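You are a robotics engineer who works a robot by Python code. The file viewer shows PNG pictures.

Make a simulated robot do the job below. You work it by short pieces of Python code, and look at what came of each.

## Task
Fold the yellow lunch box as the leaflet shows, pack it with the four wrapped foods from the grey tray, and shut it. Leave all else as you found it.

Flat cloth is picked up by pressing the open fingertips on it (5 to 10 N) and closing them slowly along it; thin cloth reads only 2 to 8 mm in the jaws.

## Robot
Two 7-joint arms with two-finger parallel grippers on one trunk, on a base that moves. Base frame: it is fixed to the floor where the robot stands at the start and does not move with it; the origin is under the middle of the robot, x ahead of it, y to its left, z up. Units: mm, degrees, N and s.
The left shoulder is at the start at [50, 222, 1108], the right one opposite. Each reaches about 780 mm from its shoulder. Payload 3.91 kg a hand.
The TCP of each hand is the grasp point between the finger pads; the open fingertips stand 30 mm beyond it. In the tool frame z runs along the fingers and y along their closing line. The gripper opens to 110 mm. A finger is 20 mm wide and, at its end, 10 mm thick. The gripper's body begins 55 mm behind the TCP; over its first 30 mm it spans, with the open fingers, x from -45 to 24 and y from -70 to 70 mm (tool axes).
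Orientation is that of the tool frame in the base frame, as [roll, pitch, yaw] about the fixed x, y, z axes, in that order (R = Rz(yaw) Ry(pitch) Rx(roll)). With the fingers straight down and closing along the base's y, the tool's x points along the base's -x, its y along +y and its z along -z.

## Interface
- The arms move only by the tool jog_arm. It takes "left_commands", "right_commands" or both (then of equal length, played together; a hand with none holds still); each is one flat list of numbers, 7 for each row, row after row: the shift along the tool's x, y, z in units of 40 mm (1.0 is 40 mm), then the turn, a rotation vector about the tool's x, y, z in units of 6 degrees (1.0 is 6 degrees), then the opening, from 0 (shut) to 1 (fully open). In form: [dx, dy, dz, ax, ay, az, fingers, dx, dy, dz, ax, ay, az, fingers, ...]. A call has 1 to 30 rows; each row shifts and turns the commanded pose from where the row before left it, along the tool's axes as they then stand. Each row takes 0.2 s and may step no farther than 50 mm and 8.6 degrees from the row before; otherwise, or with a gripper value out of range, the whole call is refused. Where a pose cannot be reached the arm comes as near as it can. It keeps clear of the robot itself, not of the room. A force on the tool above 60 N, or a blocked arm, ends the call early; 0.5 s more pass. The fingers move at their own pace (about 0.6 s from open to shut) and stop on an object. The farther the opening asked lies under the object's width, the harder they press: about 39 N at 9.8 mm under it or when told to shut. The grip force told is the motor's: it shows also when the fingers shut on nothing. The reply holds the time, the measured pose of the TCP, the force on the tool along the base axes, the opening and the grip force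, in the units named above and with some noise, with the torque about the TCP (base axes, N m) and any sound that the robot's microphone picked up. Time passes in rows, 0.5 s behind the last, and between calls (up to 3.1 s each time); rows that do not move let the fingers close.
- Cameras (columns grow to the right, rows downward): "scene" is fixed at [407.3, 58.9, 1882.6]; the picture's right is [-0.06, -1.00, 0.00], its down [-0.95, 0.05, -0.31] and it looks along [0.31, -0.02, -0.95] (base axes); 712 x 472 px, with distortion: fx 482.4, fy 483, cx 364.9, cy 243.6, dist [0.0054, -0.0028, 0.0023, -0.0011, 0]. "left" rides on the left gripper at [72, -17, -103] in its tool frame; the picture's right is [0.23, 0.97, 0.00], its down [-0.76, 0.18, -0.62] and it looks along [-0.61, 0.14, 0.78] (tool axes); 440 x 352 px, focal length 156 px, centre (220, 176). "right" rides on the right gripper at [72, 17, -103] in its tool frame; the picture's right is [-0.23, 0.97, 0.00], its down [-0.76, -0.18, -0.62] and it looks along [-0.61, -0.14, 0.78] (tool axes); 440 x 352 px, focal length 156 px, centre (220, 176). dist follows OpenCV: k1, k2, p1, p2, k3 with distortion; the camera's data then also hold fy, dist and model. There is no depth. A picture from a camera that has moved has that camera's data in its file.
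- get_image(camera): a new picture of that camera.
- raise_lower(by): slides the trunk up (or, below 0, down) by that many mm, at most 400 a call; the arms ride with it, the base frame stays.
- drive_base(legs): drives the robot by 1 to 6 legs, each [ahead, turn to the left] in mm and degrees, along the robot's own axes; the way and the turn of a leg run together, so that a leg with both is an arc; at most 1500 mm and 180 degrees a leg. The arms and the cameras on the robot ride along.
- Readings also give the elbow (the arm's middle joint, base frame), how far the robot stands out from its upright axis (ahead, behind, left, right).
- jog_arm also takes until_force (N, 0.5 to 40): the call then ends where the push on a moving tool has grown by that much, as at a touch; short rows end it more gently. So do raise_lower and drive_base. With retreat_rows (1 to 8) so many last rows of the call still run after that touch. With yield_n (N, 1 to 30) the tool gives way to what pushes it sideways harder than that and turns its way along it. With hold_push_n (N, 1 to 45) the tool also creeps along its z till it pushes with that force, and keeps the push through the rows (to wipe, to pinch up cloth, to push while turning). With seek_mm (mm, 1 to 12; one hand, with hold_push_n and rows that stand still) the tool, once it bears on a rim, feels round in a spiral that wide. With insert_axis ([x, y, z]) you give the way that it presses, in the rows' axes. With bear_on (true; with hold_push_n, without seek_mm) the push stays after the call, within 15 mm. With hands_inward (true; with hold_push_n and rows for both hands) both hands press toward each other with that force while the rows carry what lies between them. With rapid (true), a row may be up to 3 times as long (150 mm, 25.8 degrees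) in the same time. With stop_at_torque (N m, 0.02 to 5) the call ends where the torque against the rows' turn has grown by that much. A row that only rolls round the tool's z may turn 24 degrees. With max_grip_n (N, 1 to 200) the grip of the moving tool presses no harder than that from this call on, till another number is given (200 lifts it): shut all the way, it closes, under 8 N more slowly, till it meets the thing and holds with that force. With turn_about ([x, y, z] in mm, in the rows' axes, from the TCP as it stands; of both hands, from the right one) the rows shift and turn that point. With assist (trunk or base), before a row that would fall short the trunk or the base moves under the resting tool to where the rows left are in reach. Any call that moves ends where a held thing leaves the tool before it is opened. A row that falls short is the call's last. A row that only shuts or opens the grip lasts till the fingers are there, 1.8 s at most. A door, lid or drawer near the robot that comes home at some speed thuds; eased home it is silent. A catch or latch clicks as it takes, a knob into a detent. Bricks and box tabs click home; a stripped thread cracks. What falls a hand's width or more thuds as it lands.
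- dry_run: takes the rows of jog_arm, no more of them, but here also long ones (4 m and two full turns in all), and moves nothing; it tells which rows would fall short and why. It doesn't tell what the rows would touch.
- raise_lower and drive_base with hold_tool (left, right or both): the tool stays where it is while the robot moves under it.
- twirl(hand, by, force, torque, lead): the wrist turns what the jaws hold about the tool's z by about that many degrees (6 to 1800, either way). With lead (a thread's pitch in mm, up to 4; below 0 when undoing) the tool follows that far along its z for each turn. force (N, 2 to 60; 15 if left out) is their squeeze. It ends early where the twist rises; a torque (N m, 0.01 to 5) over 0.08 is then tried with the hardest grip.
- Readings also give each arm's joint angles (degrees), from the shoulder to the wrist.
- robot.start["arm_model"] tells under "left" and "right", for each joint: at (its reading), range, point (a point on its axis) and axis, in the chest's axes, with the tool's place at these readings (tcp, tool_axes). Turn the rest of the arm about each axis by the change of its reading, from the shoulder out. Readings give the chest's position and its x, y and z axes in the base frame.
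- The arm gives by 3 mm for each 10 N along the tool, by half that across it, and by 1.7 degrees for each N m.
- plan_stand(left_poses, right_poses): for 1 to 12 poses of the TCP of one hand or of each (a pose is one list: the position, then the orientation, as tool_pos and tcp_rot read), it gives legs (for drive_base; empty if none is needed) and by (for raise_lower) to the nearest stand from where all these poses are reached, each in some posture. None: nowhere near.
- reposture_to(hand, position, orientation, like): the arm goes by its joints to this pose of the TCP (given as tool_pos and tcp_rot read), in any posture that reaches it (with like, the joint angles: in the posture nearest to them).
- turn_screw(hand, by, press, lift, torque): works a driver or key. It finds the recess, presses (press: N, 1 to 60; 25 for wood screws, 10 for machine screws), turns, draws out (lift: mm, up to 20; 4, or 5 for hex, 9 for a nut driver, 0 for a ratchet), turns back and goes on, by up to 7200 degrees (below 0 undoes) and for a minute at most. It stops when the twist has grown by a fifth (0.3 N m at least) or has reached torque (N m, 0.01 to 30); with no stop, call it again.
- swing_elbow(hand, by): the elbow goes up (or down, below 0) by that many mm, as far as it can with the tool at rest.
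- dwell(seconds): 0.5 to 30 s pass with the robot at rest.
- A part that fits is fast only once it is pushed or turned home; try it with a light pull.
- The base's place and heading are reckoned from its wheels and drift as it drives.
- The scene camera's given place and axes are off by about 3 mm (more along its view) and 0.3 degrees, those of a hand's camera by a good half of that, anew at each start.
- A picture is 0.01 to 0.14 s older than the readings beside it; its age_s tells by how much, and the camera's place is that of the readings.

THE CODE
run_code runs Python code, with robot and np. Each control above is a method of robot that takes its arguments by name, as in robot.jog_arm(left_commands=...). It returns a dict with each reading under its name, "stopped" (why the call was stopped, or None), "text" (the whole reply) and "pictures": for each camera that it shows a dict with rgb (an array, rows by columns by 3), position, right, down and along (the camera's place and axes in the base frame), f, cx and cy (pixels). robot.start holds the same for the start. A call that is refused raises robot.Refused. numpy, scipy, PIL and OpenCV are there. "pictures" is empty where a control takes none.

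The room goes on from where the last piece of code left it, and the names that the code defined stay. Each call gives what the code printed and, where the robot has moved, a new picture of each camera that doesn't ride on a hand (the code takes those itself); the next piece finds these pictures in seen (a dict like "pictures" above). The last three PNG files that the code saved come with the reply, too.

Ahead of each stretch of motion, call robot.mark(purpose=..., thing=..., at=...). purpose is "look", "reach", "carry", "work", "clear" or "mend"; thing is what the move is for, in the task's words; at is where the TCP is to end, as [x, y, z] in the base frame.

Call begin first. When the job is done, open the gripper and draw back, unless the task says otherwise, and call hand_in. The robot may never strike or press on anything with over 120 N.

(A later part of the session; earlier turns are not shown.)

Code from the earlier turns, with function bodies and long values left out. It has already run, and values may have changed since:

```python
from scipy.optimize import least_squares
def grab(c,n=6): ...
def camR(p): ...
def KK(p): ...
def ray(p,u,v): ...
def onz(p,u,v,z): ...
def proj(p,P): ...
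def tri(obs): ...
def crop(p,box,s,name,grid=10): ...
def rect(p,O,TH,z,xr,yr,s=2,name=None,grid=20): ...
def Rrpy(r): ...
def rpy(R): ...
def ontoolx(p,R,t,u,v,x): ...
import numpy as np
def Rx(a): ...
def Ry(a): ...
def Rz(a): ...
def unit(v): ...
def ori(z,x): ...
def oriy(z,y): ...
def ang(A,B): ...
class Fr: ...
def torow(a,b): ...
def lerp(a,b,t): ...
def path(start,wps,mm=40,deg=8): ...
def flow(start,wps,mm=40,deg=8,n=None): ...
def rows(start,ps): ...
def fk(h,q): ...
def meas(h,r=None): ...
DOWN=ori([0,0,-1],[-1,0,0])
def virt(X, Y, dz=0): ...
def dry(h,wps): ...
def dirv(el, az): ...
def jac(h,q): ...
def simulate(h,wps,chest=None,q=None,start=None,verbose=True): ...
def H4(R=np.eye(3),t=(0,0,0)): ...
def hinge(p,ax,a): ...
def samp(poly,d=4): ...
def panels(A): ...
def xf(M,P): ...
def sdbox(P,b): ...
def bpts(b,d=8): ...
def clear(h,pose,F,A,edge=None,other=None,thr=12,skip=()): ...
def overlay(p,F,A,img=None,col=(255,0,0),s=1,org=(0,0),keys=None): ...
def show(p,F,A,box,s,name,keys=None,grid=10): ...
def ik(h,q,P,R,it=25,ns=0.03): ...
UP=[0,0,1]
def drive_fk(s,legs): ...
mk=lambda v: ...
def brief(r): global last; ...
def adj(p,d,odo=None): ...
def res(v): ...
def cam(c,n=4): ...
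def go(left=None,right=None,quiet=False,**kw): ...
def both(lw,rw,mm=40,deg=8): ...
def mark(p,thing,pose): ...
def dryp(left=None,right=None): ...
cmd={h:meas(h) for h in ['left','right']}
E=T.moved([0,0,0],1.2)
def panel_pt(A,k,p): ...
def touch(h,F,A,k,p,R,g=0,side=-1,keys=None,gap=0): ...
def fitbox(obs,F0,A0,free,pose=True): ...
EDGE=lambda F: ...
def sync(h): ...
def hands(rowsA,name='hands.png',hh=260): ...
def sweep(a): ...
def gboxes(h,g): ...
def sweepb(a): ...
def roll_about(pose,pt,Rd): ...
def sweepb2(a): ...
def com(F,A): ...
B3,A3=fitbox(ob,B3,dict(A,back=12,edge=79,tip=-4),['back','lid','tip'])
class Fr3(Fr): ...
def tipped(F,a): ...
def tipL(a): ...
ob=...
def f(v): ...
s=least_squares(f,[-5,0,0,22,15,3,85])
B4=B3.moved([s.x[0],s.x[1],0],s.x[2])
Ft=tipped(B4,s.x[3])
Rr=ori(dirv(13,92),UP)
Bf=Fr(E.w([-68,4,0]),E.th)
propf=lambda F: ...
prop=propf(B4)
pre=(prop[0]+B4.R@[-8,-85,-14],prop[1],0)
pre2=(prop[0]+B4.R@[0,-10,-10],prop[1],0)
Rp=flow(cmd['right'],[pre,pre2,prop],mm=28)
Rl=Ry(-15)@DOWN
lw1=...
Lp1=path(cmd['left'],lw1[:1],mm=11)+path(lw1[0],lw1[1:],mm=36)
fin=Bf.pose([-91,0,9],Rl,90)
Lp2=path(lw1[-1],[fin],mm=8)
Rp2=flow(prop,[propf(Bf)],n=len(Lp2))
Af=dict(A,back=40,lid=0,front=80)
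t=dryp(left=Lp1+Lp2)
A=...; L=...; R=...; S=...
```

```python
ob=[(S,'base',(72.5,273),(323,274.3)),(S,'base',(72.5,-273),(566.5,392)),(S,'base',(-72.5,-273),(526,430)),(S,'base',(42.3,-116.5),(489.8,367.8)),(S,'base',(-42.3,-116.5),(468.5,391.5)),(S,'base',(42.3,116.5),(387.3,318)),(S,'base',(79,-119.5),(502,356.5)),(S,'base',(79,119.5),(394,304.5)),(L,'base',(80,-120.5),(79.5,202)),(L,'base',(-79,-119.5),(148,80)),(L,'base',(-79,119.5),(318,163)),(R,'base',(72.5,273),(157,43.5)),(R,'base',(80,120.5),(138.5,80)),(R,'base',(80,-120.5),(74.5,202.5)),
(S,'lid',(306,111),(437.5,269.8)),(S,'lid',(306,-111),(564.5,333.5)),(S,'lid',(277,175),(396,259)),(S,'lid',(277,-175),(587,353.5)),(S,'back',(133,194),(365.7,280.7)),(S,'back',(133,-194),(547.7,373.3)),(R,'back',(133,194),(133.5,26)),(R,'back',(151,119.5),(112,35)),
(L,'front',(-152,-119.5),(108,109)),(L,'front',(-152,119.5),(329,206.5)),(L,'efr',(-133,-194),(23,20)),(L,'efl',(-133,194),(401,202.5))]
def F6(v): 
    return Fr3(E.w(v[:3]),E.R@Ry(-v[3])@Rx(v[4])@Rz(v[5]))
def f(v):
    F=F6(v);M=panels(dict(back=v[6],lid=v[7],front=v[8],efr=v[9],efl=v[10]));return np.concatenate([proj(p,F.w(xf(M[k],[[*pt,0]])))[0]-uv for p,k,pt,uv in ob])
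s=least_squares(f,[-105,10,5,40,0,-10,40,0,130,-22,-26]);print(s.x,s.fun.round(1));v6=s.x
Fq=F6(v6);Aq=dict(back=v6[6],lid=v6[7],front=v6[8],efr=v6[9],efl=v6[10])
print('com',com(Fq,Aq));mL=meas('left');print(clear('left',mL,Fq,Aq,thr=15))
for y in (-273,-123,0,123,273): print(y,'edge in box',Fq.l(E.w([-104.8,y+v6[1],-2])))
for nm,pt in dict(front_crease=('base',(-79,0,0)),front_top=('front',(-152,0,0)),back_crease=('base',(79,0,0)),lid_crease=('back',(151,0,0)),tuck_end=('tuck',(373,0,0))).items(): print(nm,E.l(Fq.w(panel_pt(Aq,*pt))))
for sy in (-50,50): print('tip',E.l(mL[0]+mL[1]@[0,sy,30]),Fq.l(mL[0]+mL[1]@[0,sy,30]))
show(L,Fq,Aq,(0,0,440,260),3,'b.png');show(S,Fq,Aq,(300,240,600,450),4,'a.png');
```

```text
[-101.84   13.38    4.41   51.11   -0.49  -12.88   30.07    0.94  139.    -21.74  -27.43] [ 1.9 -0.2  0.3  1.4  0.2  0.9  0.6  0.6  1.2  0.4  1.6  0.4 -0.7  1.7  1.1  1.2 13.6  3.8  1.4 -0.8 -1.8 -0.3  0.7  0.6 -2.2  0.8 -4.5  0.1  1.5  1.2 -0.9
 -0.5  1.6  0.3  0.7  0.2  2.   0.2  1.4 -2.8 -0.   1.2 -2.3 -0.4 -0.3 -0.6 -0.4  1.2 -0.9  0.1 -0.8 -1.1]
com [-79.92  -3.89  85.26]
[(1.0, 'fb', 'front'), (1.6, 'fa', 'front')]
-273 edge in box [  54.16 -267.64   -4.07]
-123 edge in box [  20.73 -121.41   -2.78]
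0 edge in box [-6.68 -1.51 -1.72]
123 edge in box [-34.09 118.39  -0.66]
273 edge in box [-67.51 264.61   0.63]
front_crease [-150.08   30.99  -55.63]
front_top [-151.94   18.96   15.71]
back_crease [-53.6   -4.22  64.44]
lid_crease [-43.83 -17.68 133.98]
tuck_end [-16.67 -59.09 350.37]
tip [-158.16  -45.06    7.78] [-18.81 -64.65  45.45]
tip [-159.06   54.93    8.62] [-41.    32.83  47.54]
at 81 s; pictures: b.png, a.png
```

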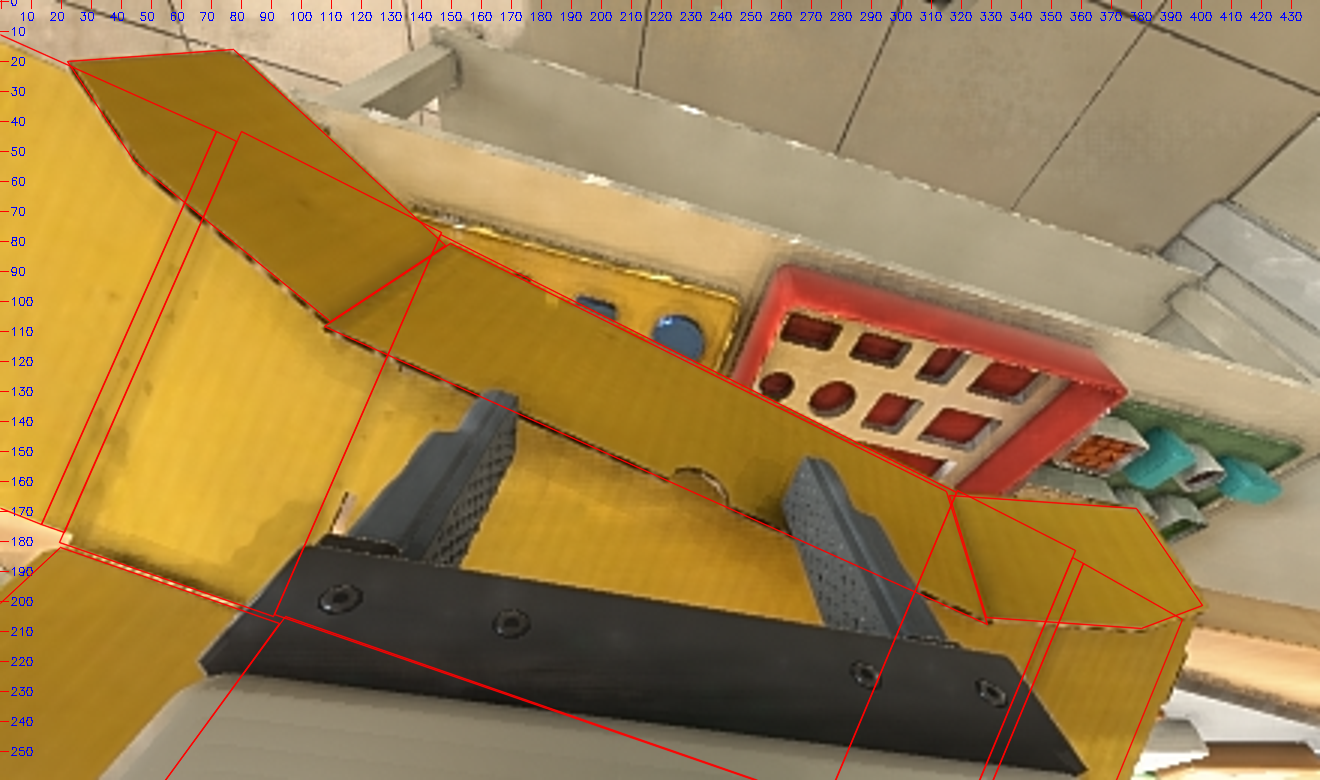

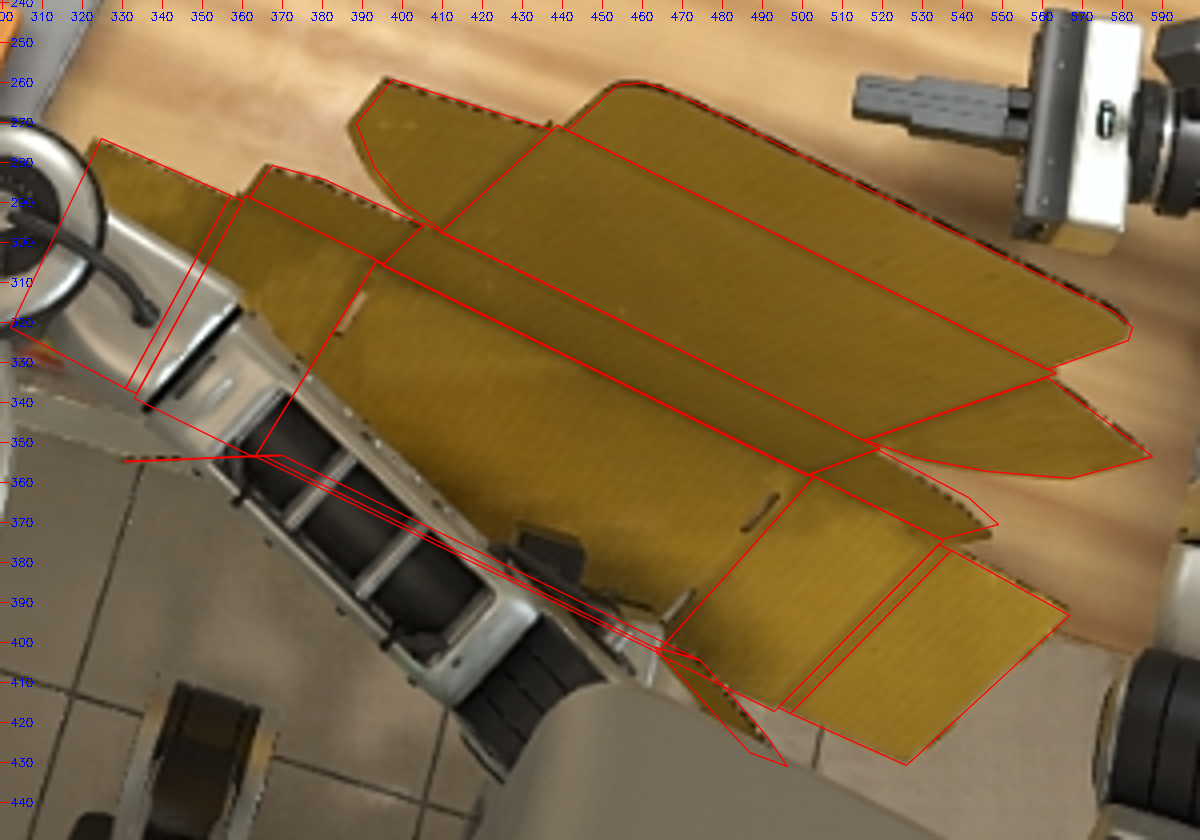

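```python
ob=[o for i,o in enumerate(ob) if i!=8]
s=least_squares(f,v6);v6=s.x;print(v6,np.abs(s.fun).max());Fq=F6(v6);Aq=dict(back=v6[6],lid=v6[7],front=v6[8],efr=v6[9],efl=v6[10])
def lidgrip(F,A,g,x=236,y=-104,roll=0):
    M=panels(A)['lid'];R=M[:3,:3]@ori([0,1,0],[1,0,0]);return F.pose(xf(M,[[x,y,-1]])[0],R,g)
gp=lidgrip(Fq,Aq,50);pre=lidgrip(Fq,Aq,60,y=-205)
print(E.l(gp[0]),E.R.T@gp[1])
mid=E.pose([70,-235,130],ori(dirv(2,88),UP),40)
Rp=flow(cmd['right'],[mid,pre],mm=36)
for p in Rp+[gp]: print(E.l(p[0]+30*p[1][:,2]),clear('right',p,Fq,Aq,other=meas('left'),thr=25))
print(dryp(right=Rp+path(pre,[gp])));simulate('right',[mid,pre,gp])
```

```text
[-101.02   14.38    4.11   50.19   -0.09  -12.76   33.13   -1.53  138.02  -22.47  -26.14] 3.2889838977897057
[ -51.68 -162.94  193.22] [[ 0.13  0.98  0.14]
 [-0.19 -0.12  0.98]
 [ 0.97 -0.15  0.17]]
[ 110.79 -132.12   84.48] []
[  99.59 -160.29   96.97] []
[  88.39 -188.52  109.47] []
[  77.19 -216.81  121.97] []
[  59.14 -234.71  134.23] []
[  28.84 -233.94  146.03] []
[  -1.41 -233.27  157.8 ] []
[ -31.63 -232.68  169.54] []
[ -61.81 -232.18  181.24] []
[ -47.4  -133.68  198.28] [(13.0, 'body', 'wr'), (15.1, 'lump', 'wr'), (24.0, 'fa', 'lid'), (24.0, 'fa', 'wr'), (24.0, 'fa2', 'wr'), (24.0, 'fb', 'lid'), (24.0, 'fb', 'wr'), (24.0, 'fb2', 'wr')]
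every row is in reach
right 0 [ 50  38 -21  49 -51 100 -85] err 0 0 worst 0 elb [ 245. -399. -141.] wr [ 525. -467. -128.]
right 1 [  5  57   1  97 -25  76 -74] err 0 0 worst 0 elb [  83. -472. -160.] wr [ 370. -461. -122.]
right 2 [ 15  52 -12 108 -32  59 -68] err 0 0 worst 0 elb [ 117. -454. -175.] wr [ 382. -363. -105.]
at 81 s; pictures: scene
```

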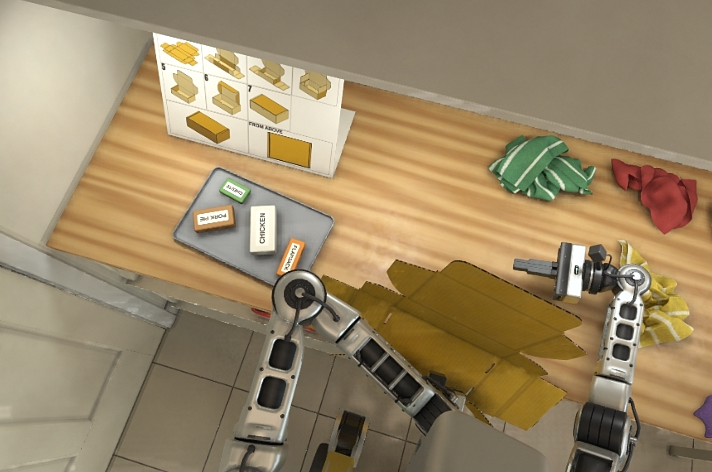

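```python
mark('mend','lid of the lunch box',gp)
r=go(right=Rp)
L=cam('left');R=cam('right');S=cam('scene')
hands([(L,R,Fq,Aq)]);show(S,Fq,Aq,(300,240,660,470),4,'a.png');
```

```text
t 83.5 stopped None
  left tip [-91.    0.8   8.2] err [ 0.1  0.6 -0.8] 0.6 F [-1.3  0.9  0.4] T [-0.02  0.03  0.08] open 90.3 0.1 q [  89    9 -100  125   70  -90  118]
  right tip [   5.2 -236.2  181.4] err [-1.2 -0.   0.2] 0.6 F [ 0.2  0.3 -0.6] T [-0.03  0.02 -0.03] open 60.0 0.1 q [  7  42  14  97 -41  85 -60]
  >> right joints allow a turn about the tool's z of: [270.0, -130.0]
at 84 s; pictures: scene, hands.png, a.png
```

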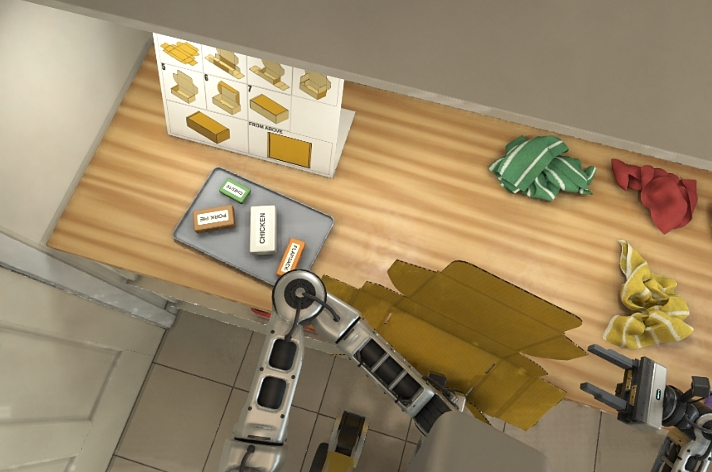

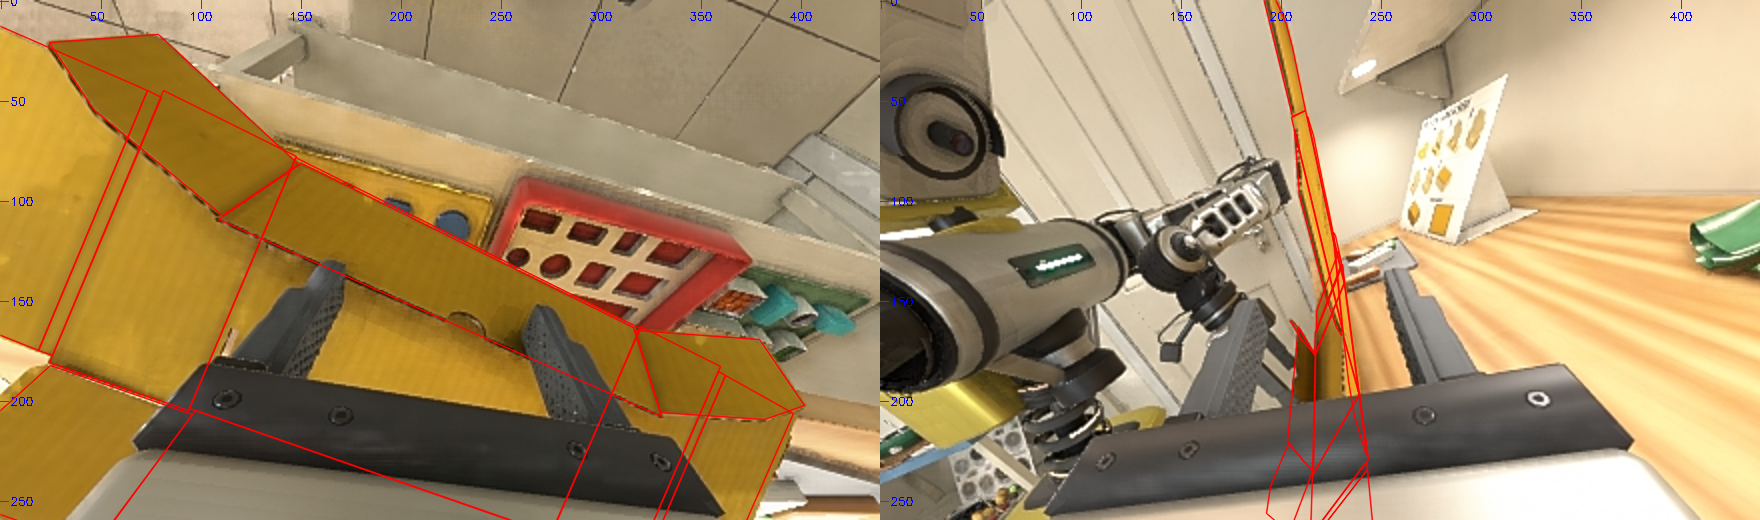

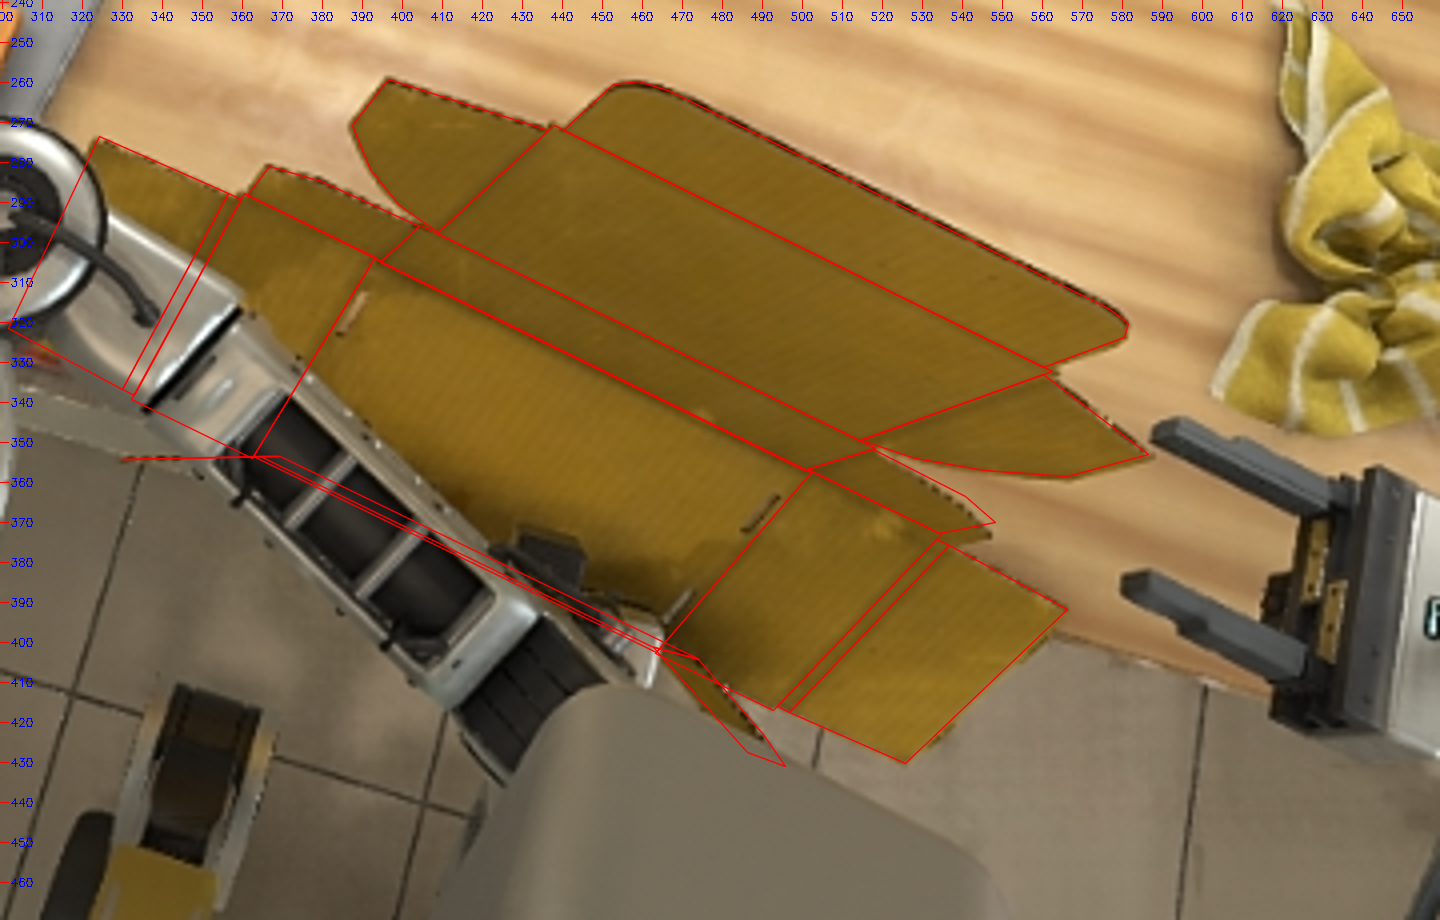

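```python
gp=lidgrip(Fq,Aq,24,y=-100);gc=lidgrip(Fq,Aq,0,y=-100)
mark('mend','lid of the lunch box',gc)
r=go(right=path(cmd['right'],[lidgrip(Fq,Aq,36,y=-140),gp],mm=30)+[gc])
L=cam('left');R=cam('right');S=cam('scene')
hands([(L,R,Fq,Aq)])
```

```text
t 85.4 stopped None
  left tip [-91.    0.8   8.1] err [ 0.1  0.6 -0.9] 0.6 F [-1.6 -1.3  1.3] T [-0.03  0.08  0.02] open 90.3 0.0 q [  89    9 -100  125   70  -90  118]
  right tip [  21.1 -132.9  198.1] err [ 0.   0.8 -0.7] 0.4 F [ 0.1 -0.4  0.4] T [-0.02 -0.05 -0.03] open 2.5 38.9 q [ 13  36   1 109 -50  69 -54]
  >> right joints allow a turn about the tool's z of: [270.0, -130.0]
at 85 s; pictures: scene, hands.png
```

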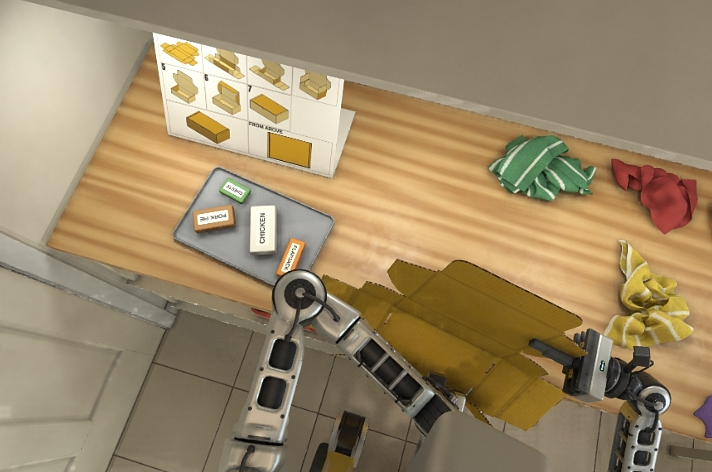

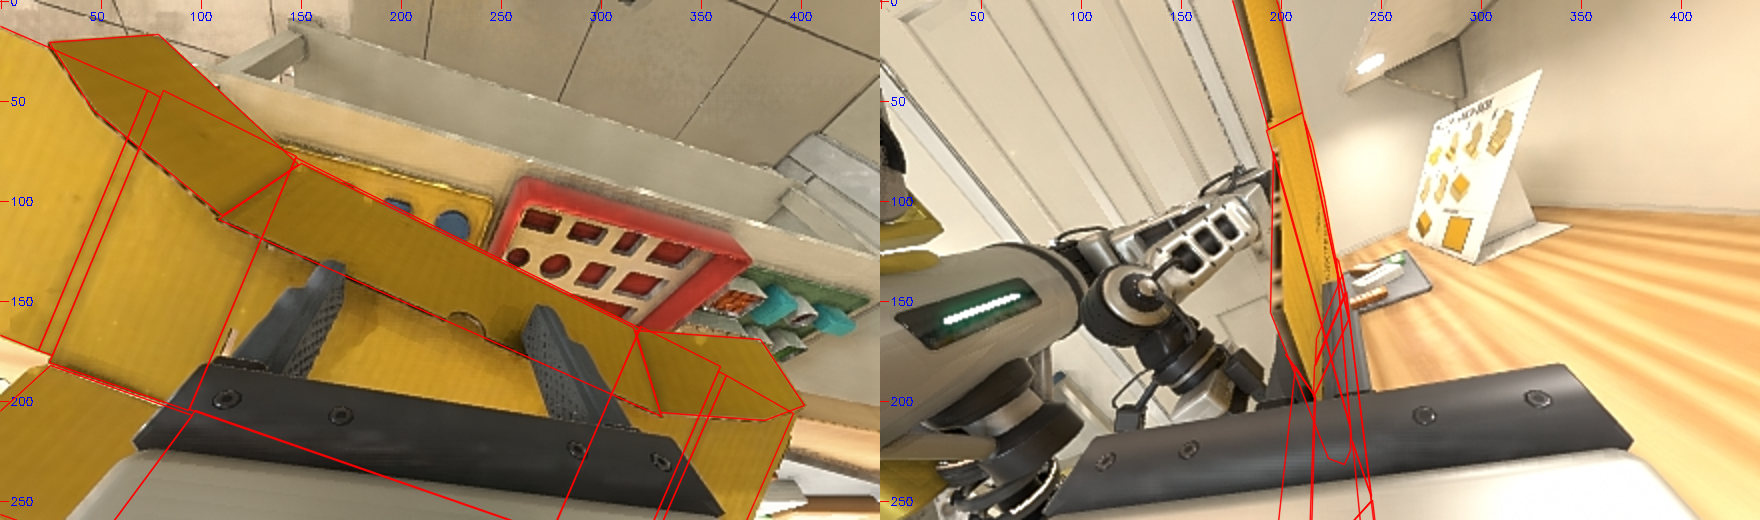

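```python
Bf=Fr(E.w([-66,0,0]),E.th);Af=dict(back=72,lid=Aq['lid'],front=87,efr=-22,efl=-26)
def wallframe(F,A): return (F.w([79,0,-1]),F.R@panels(A)['back'][:3,:3],0)
w0=wallframe(Fq,Aq);w1=wallframe(Fr(Bf.o+[0,0,1.5],Bf.th),Af);g0=cmd['right']
def carry(t):
    w=lerp(w0,w1,t);Q=w[1]@w0[1].T;return (w[0]+Q@(g0[0]-w0[0])+[0,0,6*np.sin(np.pi*t)],Q@g0[1],0)
Rc=[carry(t) for t in np.linspace(0,1,10)[1:]]
RsL=ori(dirv(52,-86),UP)
lw=[E.pose([-163,5,45],Ry(-15)@DOWN,90),E.pose([-172,30,120],ori(dirv(74,-15),[-1,-.2,0]),85),E.pose([-150,160,130],ori(dirv(66,-55),[-.5,-1,0]),70),Bf.pose([14,212,70],RsL,60)]
Lp=path(cmd['left'],lw[:1],mm=20)+flow(lw[0],lw[1:],mm=40)
print(len(Lp),dryp(left=Lp+path(Lp[-1],[Bf.pose([17,210,0],RsL,60)])),dryp(right=Rc));simulate('left',lw)
for p in Lp: print(clear('left',p,Fq,dict(Aq,front=90),thr=15),clear('left',p,Bf,Af,thr=15))
```

```text
16 left hand would fall short: row 9, 10 (row 9: joint 4 at its end (1 is at the shoulder); short by 11.0 mm and 4.0 degrees; another posture of the arm reaches the last pose; with assist the robot looks for a place from which the rows are in reach) every row is in reach
left 0 [ 95  10 -96 127  78 -90 119] err 0 0 worst 0 elb [346. 253.  24.] wr [235. -11. -11.]
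left 1 [107  19 -88 134  91 -88 129] err 0 0 worst 0 elb [326. 298.  83.] wr [224.  29.  63.]
left 2 [102  68 -85 144  98 -74 140] err 6 1 worst 6 elb [175. 491.  29.] wr [259. 217.  65.]
left 3 [ 83  73 -87 113 116 -62 127] err 0 0 worst 0 elb [153. 502. -11.] wr [387. 333. -25.]
[] [(4.6, 'fa', 'front'), (4.6, 'fb', 'front'), (8.7, 'fa2', 'front'), (8.7, 'fb2', 'front')]
[] [(5.4, 'fa', 'front'), (5.4, 'fb', 'front'), (10.2, 'fa2', 'front'), (10.2, 'fb2', 'front')]
[] []
[] []
[] []
[] []
[] []
[] []
[] []
[] []
[] []
[] []
[] []
[] []
[(-2.6, 'fb', 'il'), (0.3, 'fb', 'rl'), (3.8, 'fb', 'sl'), (6.5, 'fb2', 'il'), (13.6, 'fb', 'ebl')] []
[(-6.8, 'fb2', 'il'), (-1.4, 'fb', 'il'), (14.8, 'fb', 'rl')] []
at 85 s; pictures: scene
```

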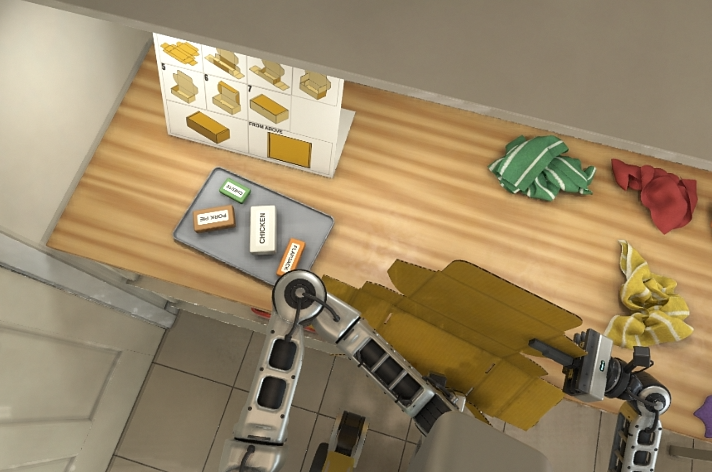

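```python
lw=[E.pose([-163,5,45],Ry(-15)@DOWN,90),E.pose([-165,25,120],ori(dirv(77,-15),[-1,-.2,0]),85),E.pose([-105,140,130],ori(dirv(68,-60),[-.5,-1,0]),70),Bf.pose([14,212,45],RsL,60)]
Lp=path(cmd['left'],lw[:1],mm=20)+flow(lw[0],lw[1:],mm=36)
Rp=[cmd['right']]*3+Rc
t=dryp(left=Lp);print(len(Lp),t)
if 'every row' in t:
    mark('mend','yellow lunch box',Rc[-1])
    r=go(Lp,Rp)
    B=Bf;A=Af;L=cam('left');R=cam('right');S=cam('scene')
    hands([(L,R,B,A)]);show(S,B,A,(290,170,620,460),4,'a.png');
```

```text
16 every row is in reach
t 89.3 stopped None
  left tip [ 14.6 208.5  44.7] err [-1.4  0.4 -0.2] 0.2 F [ 0.2  0.3 -0.1] T [0. 0. 0.] open 60.4 0.1 q [ 68  72 -74 113 111 -62 127]
  right tip [ 131.6 -103.2  148. ] err [ 0.   0.8 -1.1] 0.4 F [-1.  -0.2  1.3] T [-0.13  0.08  0.02] open 2.5 38.9 q [ 42  28 -20  70 -56  84 -54]
  >> left joints allow a turn about the tool's z of: [300.0, -40.0]
  >> right joints allow a turn about the tool's z of: [280.0, -120.0]
at 89 s; pictures: scene, hands.png, a.png
```

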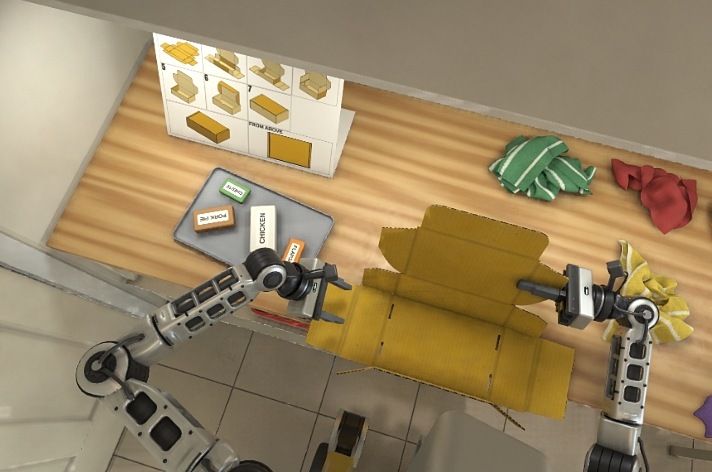

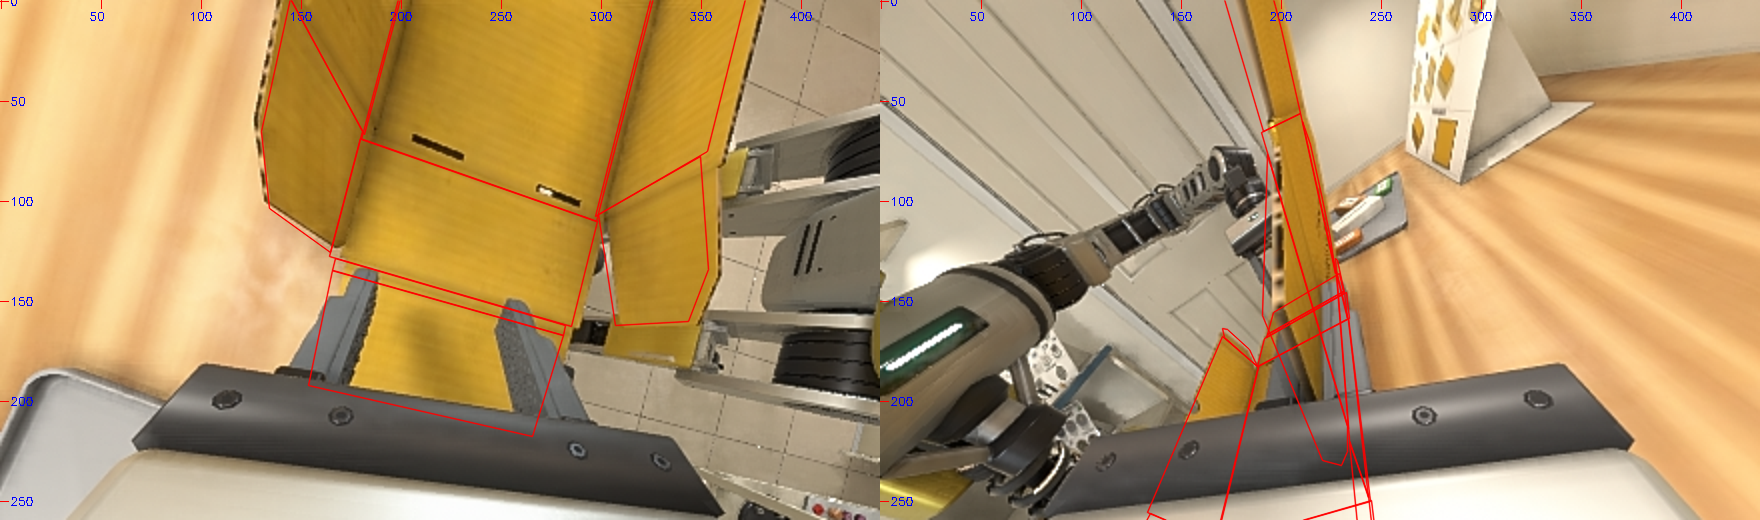

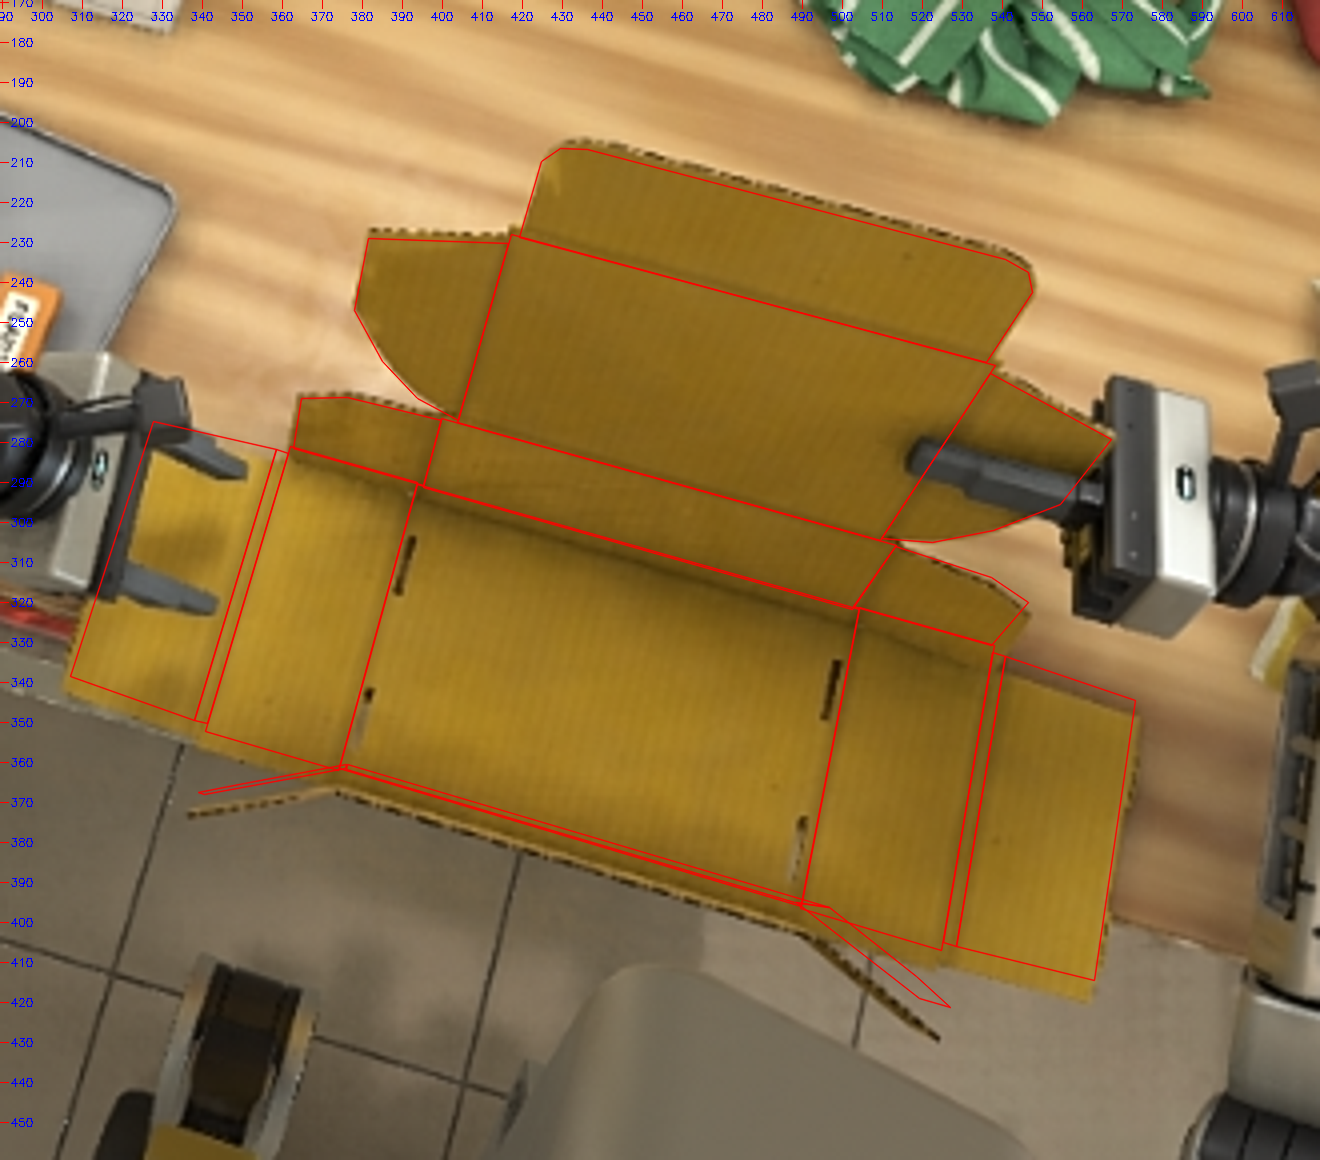

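```python
crop(L,(110,0,400,200),5,'b.png');crop(S,(300,200,600,440),5,'a.png');
```

```text
at 89 s; pictures: b.png, a.png
```

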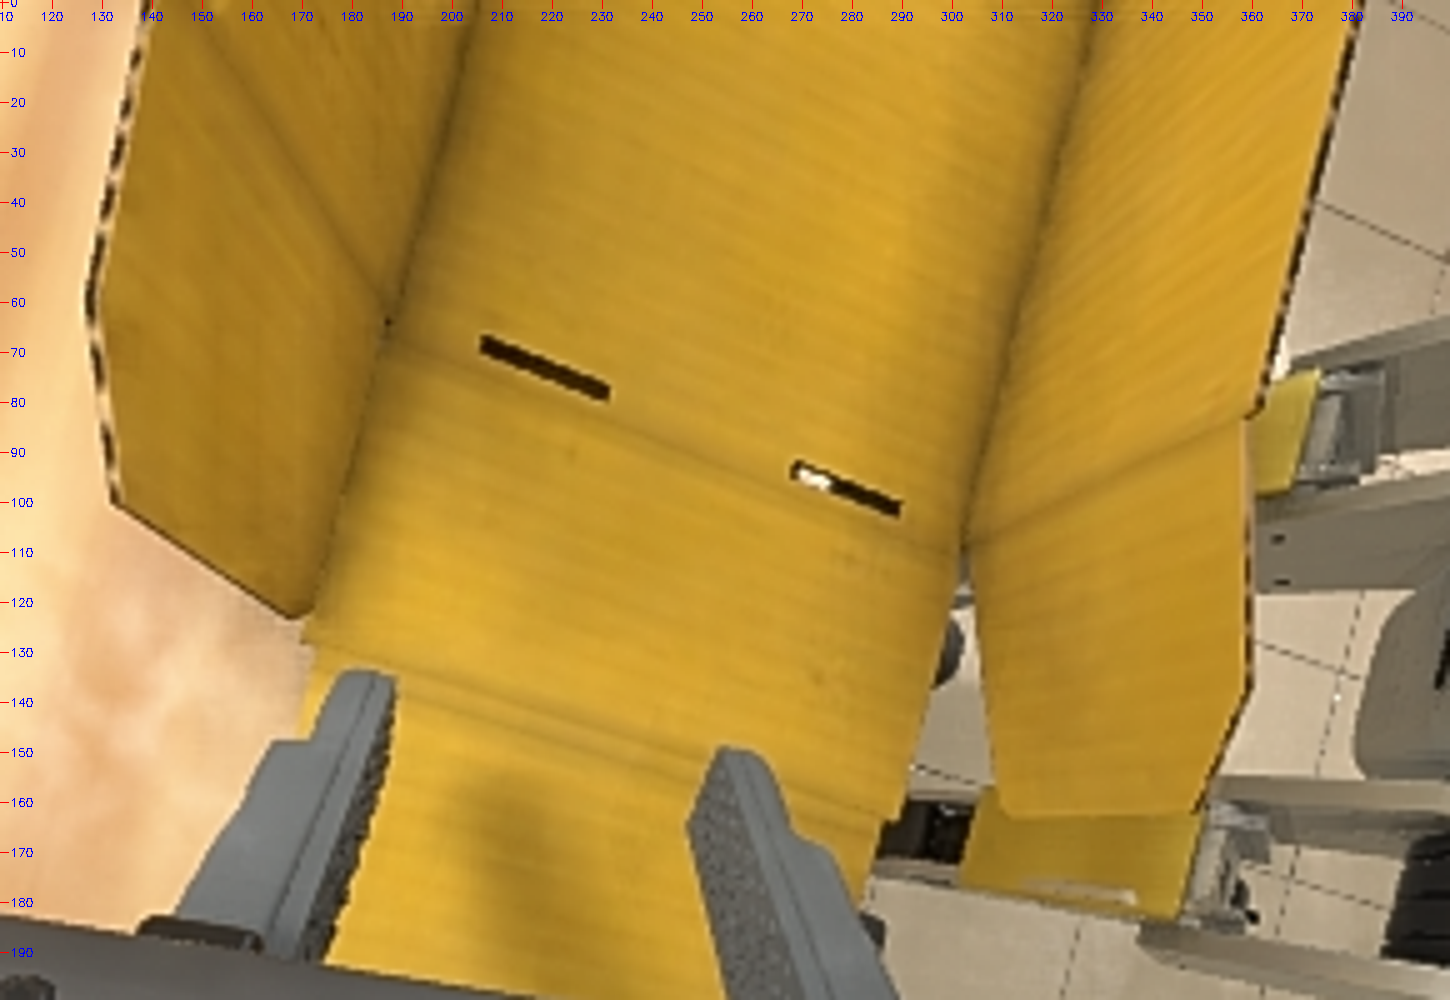

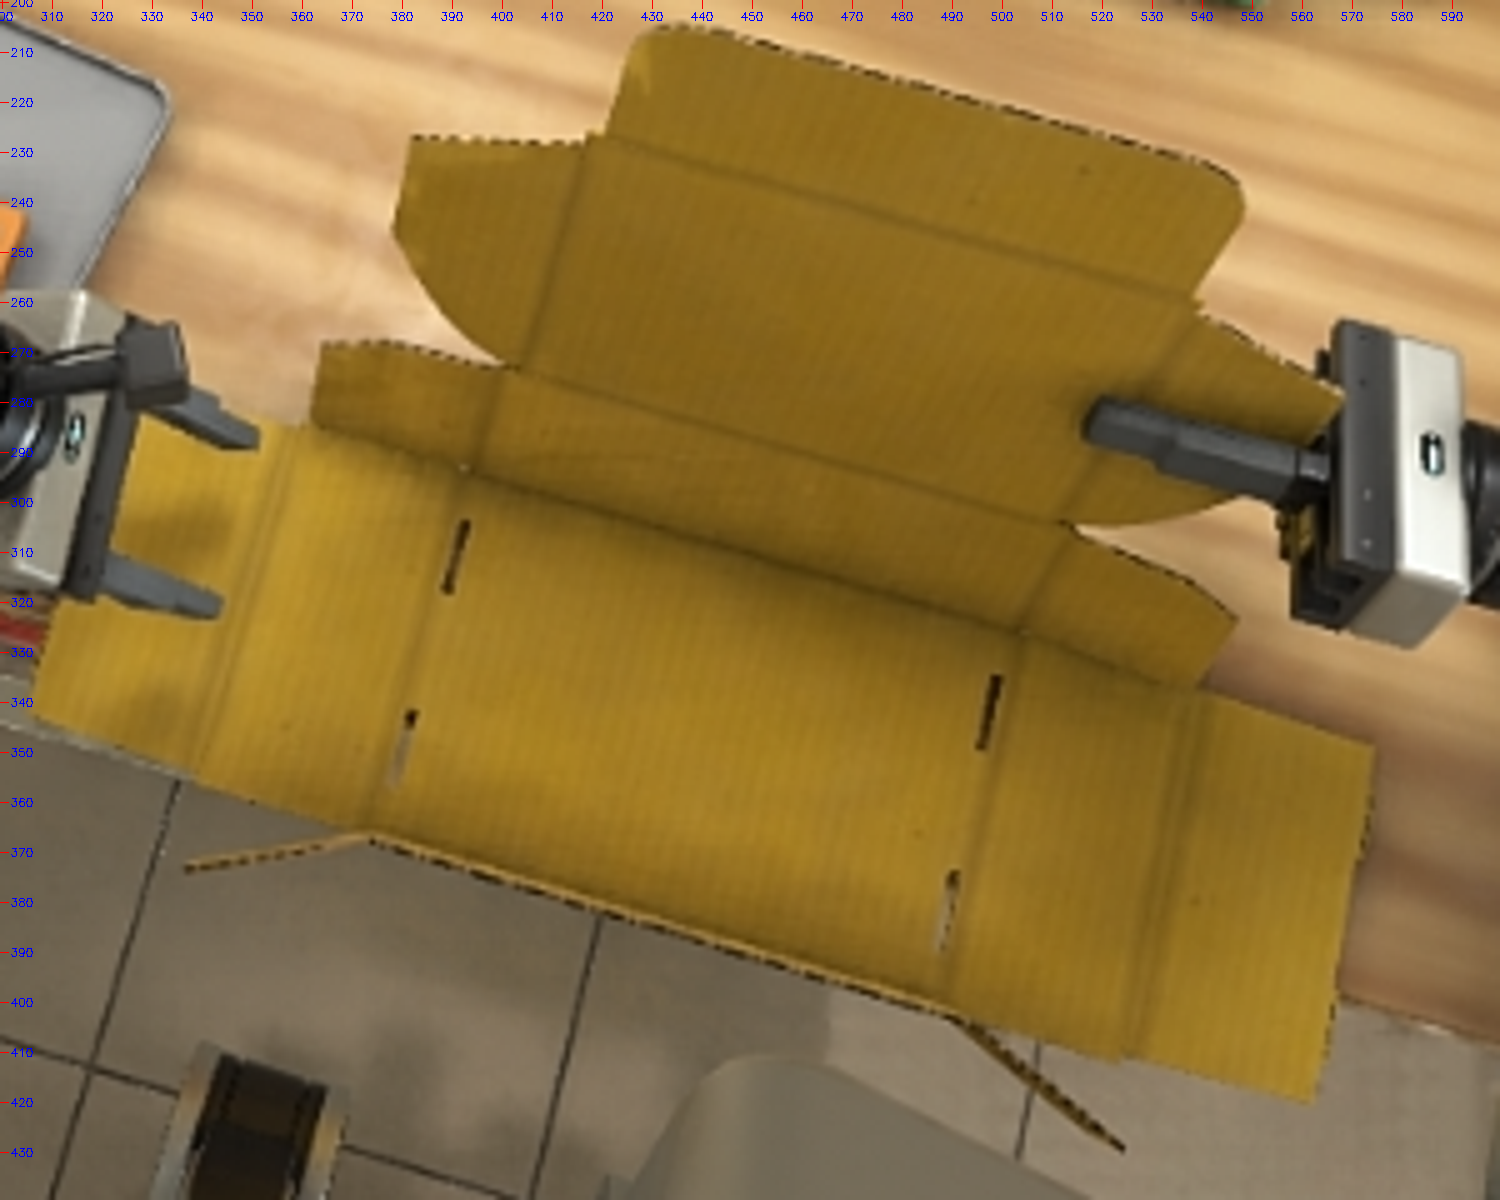

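```python
ob=[(S,'base',(72.5,-273),(574.5,349)),(S,'base',(-72.5,-273),(562.3,420)),(S,'base',(-72.5,273),(305.5,342.5)),(S,'base',(42.3,-116.5),(497.3,342)),(S,'base',(-42.3,-116.5),(489,381.8)),(S,'base',(42.3,116.5),(391,311)),(S,'base',(-42.3,116.5),(380,349.3)),(S,'base',(80,-120.5),(504.5,326)),(S,'base',(80,120.5),(392.5,293.3)),
(L,'base',(42.3,116.5),(218.5,73.2)),(L,'base',(-42.3,116.5),(278.8,97)),(L,'base',(80,196),(169.5,127.5)),(L,'base',(-80,196),(289,163.5)),
(S,'lid',(306,111),(417.3,226)),(S,'lid',(306,-111),(540,260.5)),(S,'lid',(277,175),(381.8,226.7)),(S,'back',(133,194),(364,268.5)),(S,'back',(133,-194),(547.3,323)),(L,'back',(133,194),(132.5,100)),(L,'back',(146,170),(128,59)),
(L,'front',(-152,119.5),(361.5,82)),(S,'front',(-152,119.5),(373.5,367.5)),(S,'front',(-152,-119.5),(491.5,403)),(S,'efr',(-133,-194),(524.5,429.3)),(S,'efl',(-133,194),(336.5,373.3)),(L,'efl',(-133,194),(349,162))]
B,A=fitbox(ob,Bf,dict(Af,edge=-32,tip=1),['back','lid','front','efr','efl','tip']);print(E.l(B.o),B.th-E.th,EDGE(B))
```

```text
fit [ -8.8  -0.1  -0.4  60.3   5.3  87.4 -23.2 -27.7   4.1] res [ 0.   0.4 -0.7 -0.1  0.7 -0.6  0.7 -0.1  0.1  0.2  0.7 -0.4  0.9 -0.1 -0.8 -1.   2.1  0.   0.2  0.4  0.6  1.9  0.1 -0.2 -0.5  1.4  1.2  0.5 -0.2 -0.4  0.8
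  0.6  1.   0.5  0.5 -1.4  0.9  0.3 -0.4  0.5 -0.8  0.8  0.8 -0.4  3.2  1.  -0.3 -0.2  1.   1.  -0.5  1.3]
[-74.85  -0.13   0.  ] -0.41354785540552896 -29.95116295395482
at 89 s; pictures: none, as the robot has not moved
```

```python
Bn=Fr(E.w([-67,0,0]),E.th);A=dict(A,tip=0,edge=0,back=65,lid=4)
def fork(b,lam,g=50,r=None):
    r=r or np.interp(b,[65,90,120,138,150],[157,150,124,104,93]);rho=np.interp(b,[65,90,150],[-20,-3,10]);el=np.interp(b,[65,110,150],[0,3,8])
    R=Ry(-rho)@ori(dirv(el,91),UP);Aa=dict(back=b,lid=lam);M=panels(Aa)['lid'];n=-M[:3,2];c=xf(M,[[79+r,-100,-2.5]])[0]
    C=np.array([[x,g/2,z] for x in(-9,9) for z in(29,-30)])@R.T-R[:,2]*30;k=np.argmin(C@n);
    tip=c-(np.array([0,g/2,0])@R.T);tip=tip+n*(-((tip+C[k]-c)@n))
    return Bn.pose(tip,R,g)
holdL=Bn.pose([18,210,-7.5],RsL,60)
bs=[66,76,86,96,106,116,125,133,140,145,149,152]
lam=lambda b:np.interp(b,[65,100,130,150],[2,5,7,8])
for b in bs: print(b,Bn.l(fork(b,lam(b))[0]+30*fork(b,lam(b))[1][:,2]),clear('right',fork(b,lam(b)),Bn,dict(A,back=b,lid=lam(b)),-38,thr=7),clear('left',Bn.pose([18,210,5],RsL,60),Bn,dict(A,back=b,lid=lam(b)),thr=12,skip=('il','rl','sl')))
print(dryp(right=[fork(b,lam(b)) for b in bs]))
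g1=(cmd['right'][0]+E.R@[7,0,-6],cmd['right'][1],0)
Lp=path(cmd['left'],[Bn.pose([17,211,18],RsL,60)],mm=14)+path(Bn.pose([17,211,18],RsL,60),[holdL],mm=5.2)
mark('work','yellow lunch box',holdL)
r=go(Lp,path(cmd['right'],[g1],mm=5))
B=Bn
r=go(right=path(cmd['right'],[fork(66,2)],mm=10))
L=cam('left');R=cam('right');S=cam('scene')
hands([(L,R,B,A)]);show(S,B,A,(290,170,620,460),4,'a.png');
```

```text
66 [ 118.07 -100.44  150.94] [(0.6, 'fa', 'lid'), (0.7, 'fa', 'wr'), (1.0, 'fa2', 'wr')] []
76 [  89.41 -100.44  154.35] [(0.6, 'fa', 'lid'), (0.7, 'fa', 'wr'), (1.0, 'fa2', 'wr')] []
86 [  61.77 -100.44  152.43] [(0.7, 'fa', 'lid'), (0.7, 'fa', 'wr'), (1.0, 'fa2', 'wr')] []
96 [  36.36 -100.44  143.52] [(0.5, 'fa', 'lid'), (0.7, 'fa', 'wr'), (1.1, 'fa2', 'wr')] []
106 [  15.11 -100.44  129.42] [(0.5, 'fa', 'lid'), (0.6, 'fa', 'wr'), (1.1, 'fa2', 'wr')] []
116 [  -2.02 -100.44  112.68] [(0.5, 'fa', 'lid'), (0.7, 'fa', 'wr'), (1.3, 'fa2', 'wr')] []
125 [ -12.99 -100.44   95.22] [(0.6, 'fa', 'lid'), (0.8, 'fa', 'wr'), (1.6, 'fa2', 'wr')] []
133 [ -18.91 -100.44   78.81] [(0.7, 'fa', 'lid'), (1.0, 'fa', 'wr'), (1.9, 'fa2', 'wr'), (6.8, 'body', 'wr')] []
140 [ -21.95 -100.44   65.  ] [(0.2, 'fa', 'lid'), (1.2, 'fa', 'wr'), (2.1, 'fa2', 'wr'), (6.5, 'body', 'wr')] [(11.4, 'fb', 'ebl')]
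145 [ -23.49 -100.44   55.76] [(0.2, 'fa', 'lid'), (1.2, 'fa', 'wr'), (2.3, 'fa2', 'wr'), (2.4, 'fb2', 'wr'), (6.3, 'body', 'wr')] [(10.8, 'fb', 'ebl')]
149 [ -24.05 -100.44   48.56] [(-1.1, 'fb2', 'wr'), (0.5, 'fa', 'lid'), (1.2, 'fa', 'wr'), (2.4, 'fa2', 'wr'), (5.9, 'fb', 'wr'), (6.2, 'body', 'wr')] [(10.5, 'fb', 'ebl')]
152 [ -25.82 -100.44   44.17] [(-3.4, 'fb2', 'wr'), (0.2, 'fa', 'lid'), (1.4, 'fa', 'wr'), (2.6, 'fa2', 'wr'), (3.2, 'fb', 'wr'), (5.2, 'fb', 'lid'), (6.2, 'body', 'wr')] [(10.3, 'fb', 'ebl')]
every row is in reach
t 91.5 stopped None
  left tip [ 23.7 213.3   5.5] err [-0.8  3.2 12.9] 0.5 F [-5.7  5.3 27.9] T [-0.16  0.31 -0.01] open 60.4 0.1 q [ 63  70 -76 109 110 -58 122]
  right tip [145.6 -97.8 141.8] err [-0.4  1.  -1.2] 0.6 F [-0.  -0.9  0.3] T [-0.2   0.18  0.05] open 2.5 38.9 q [ 44  27 -21  67 -57  85 -56]
  >> left joints allow a turn about the tool's z of: [290.0, -50.0]
  >> right joints allow a turn about the tool's z of: [250.0, -120.0]
t 92.5 stopped None
  left tip [ 17.4 212.9   5.5] err [-0.8  3.1 12.9] 0.5 F [-7.   4.9 27.3] T [-0.16  0.26 -0.02] open 60.4 0.6 q [ 63  70 -76 110 110 -58 122]
  right tip [ 118.4 -101.5  149.8] err [ 0.1 -1.  -1. ] 0.2 F [ 0.4  0.7 -0.7] T [-0.03  0.04  0.  ] open 50.6 0.4 q [ 41  29 -20  73 -56  84 -54]
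  >> right joints allow a turn about the tool's z of: [280.0, -120.0]
at 93 s; pictures: scene, hands.png, a.png
```

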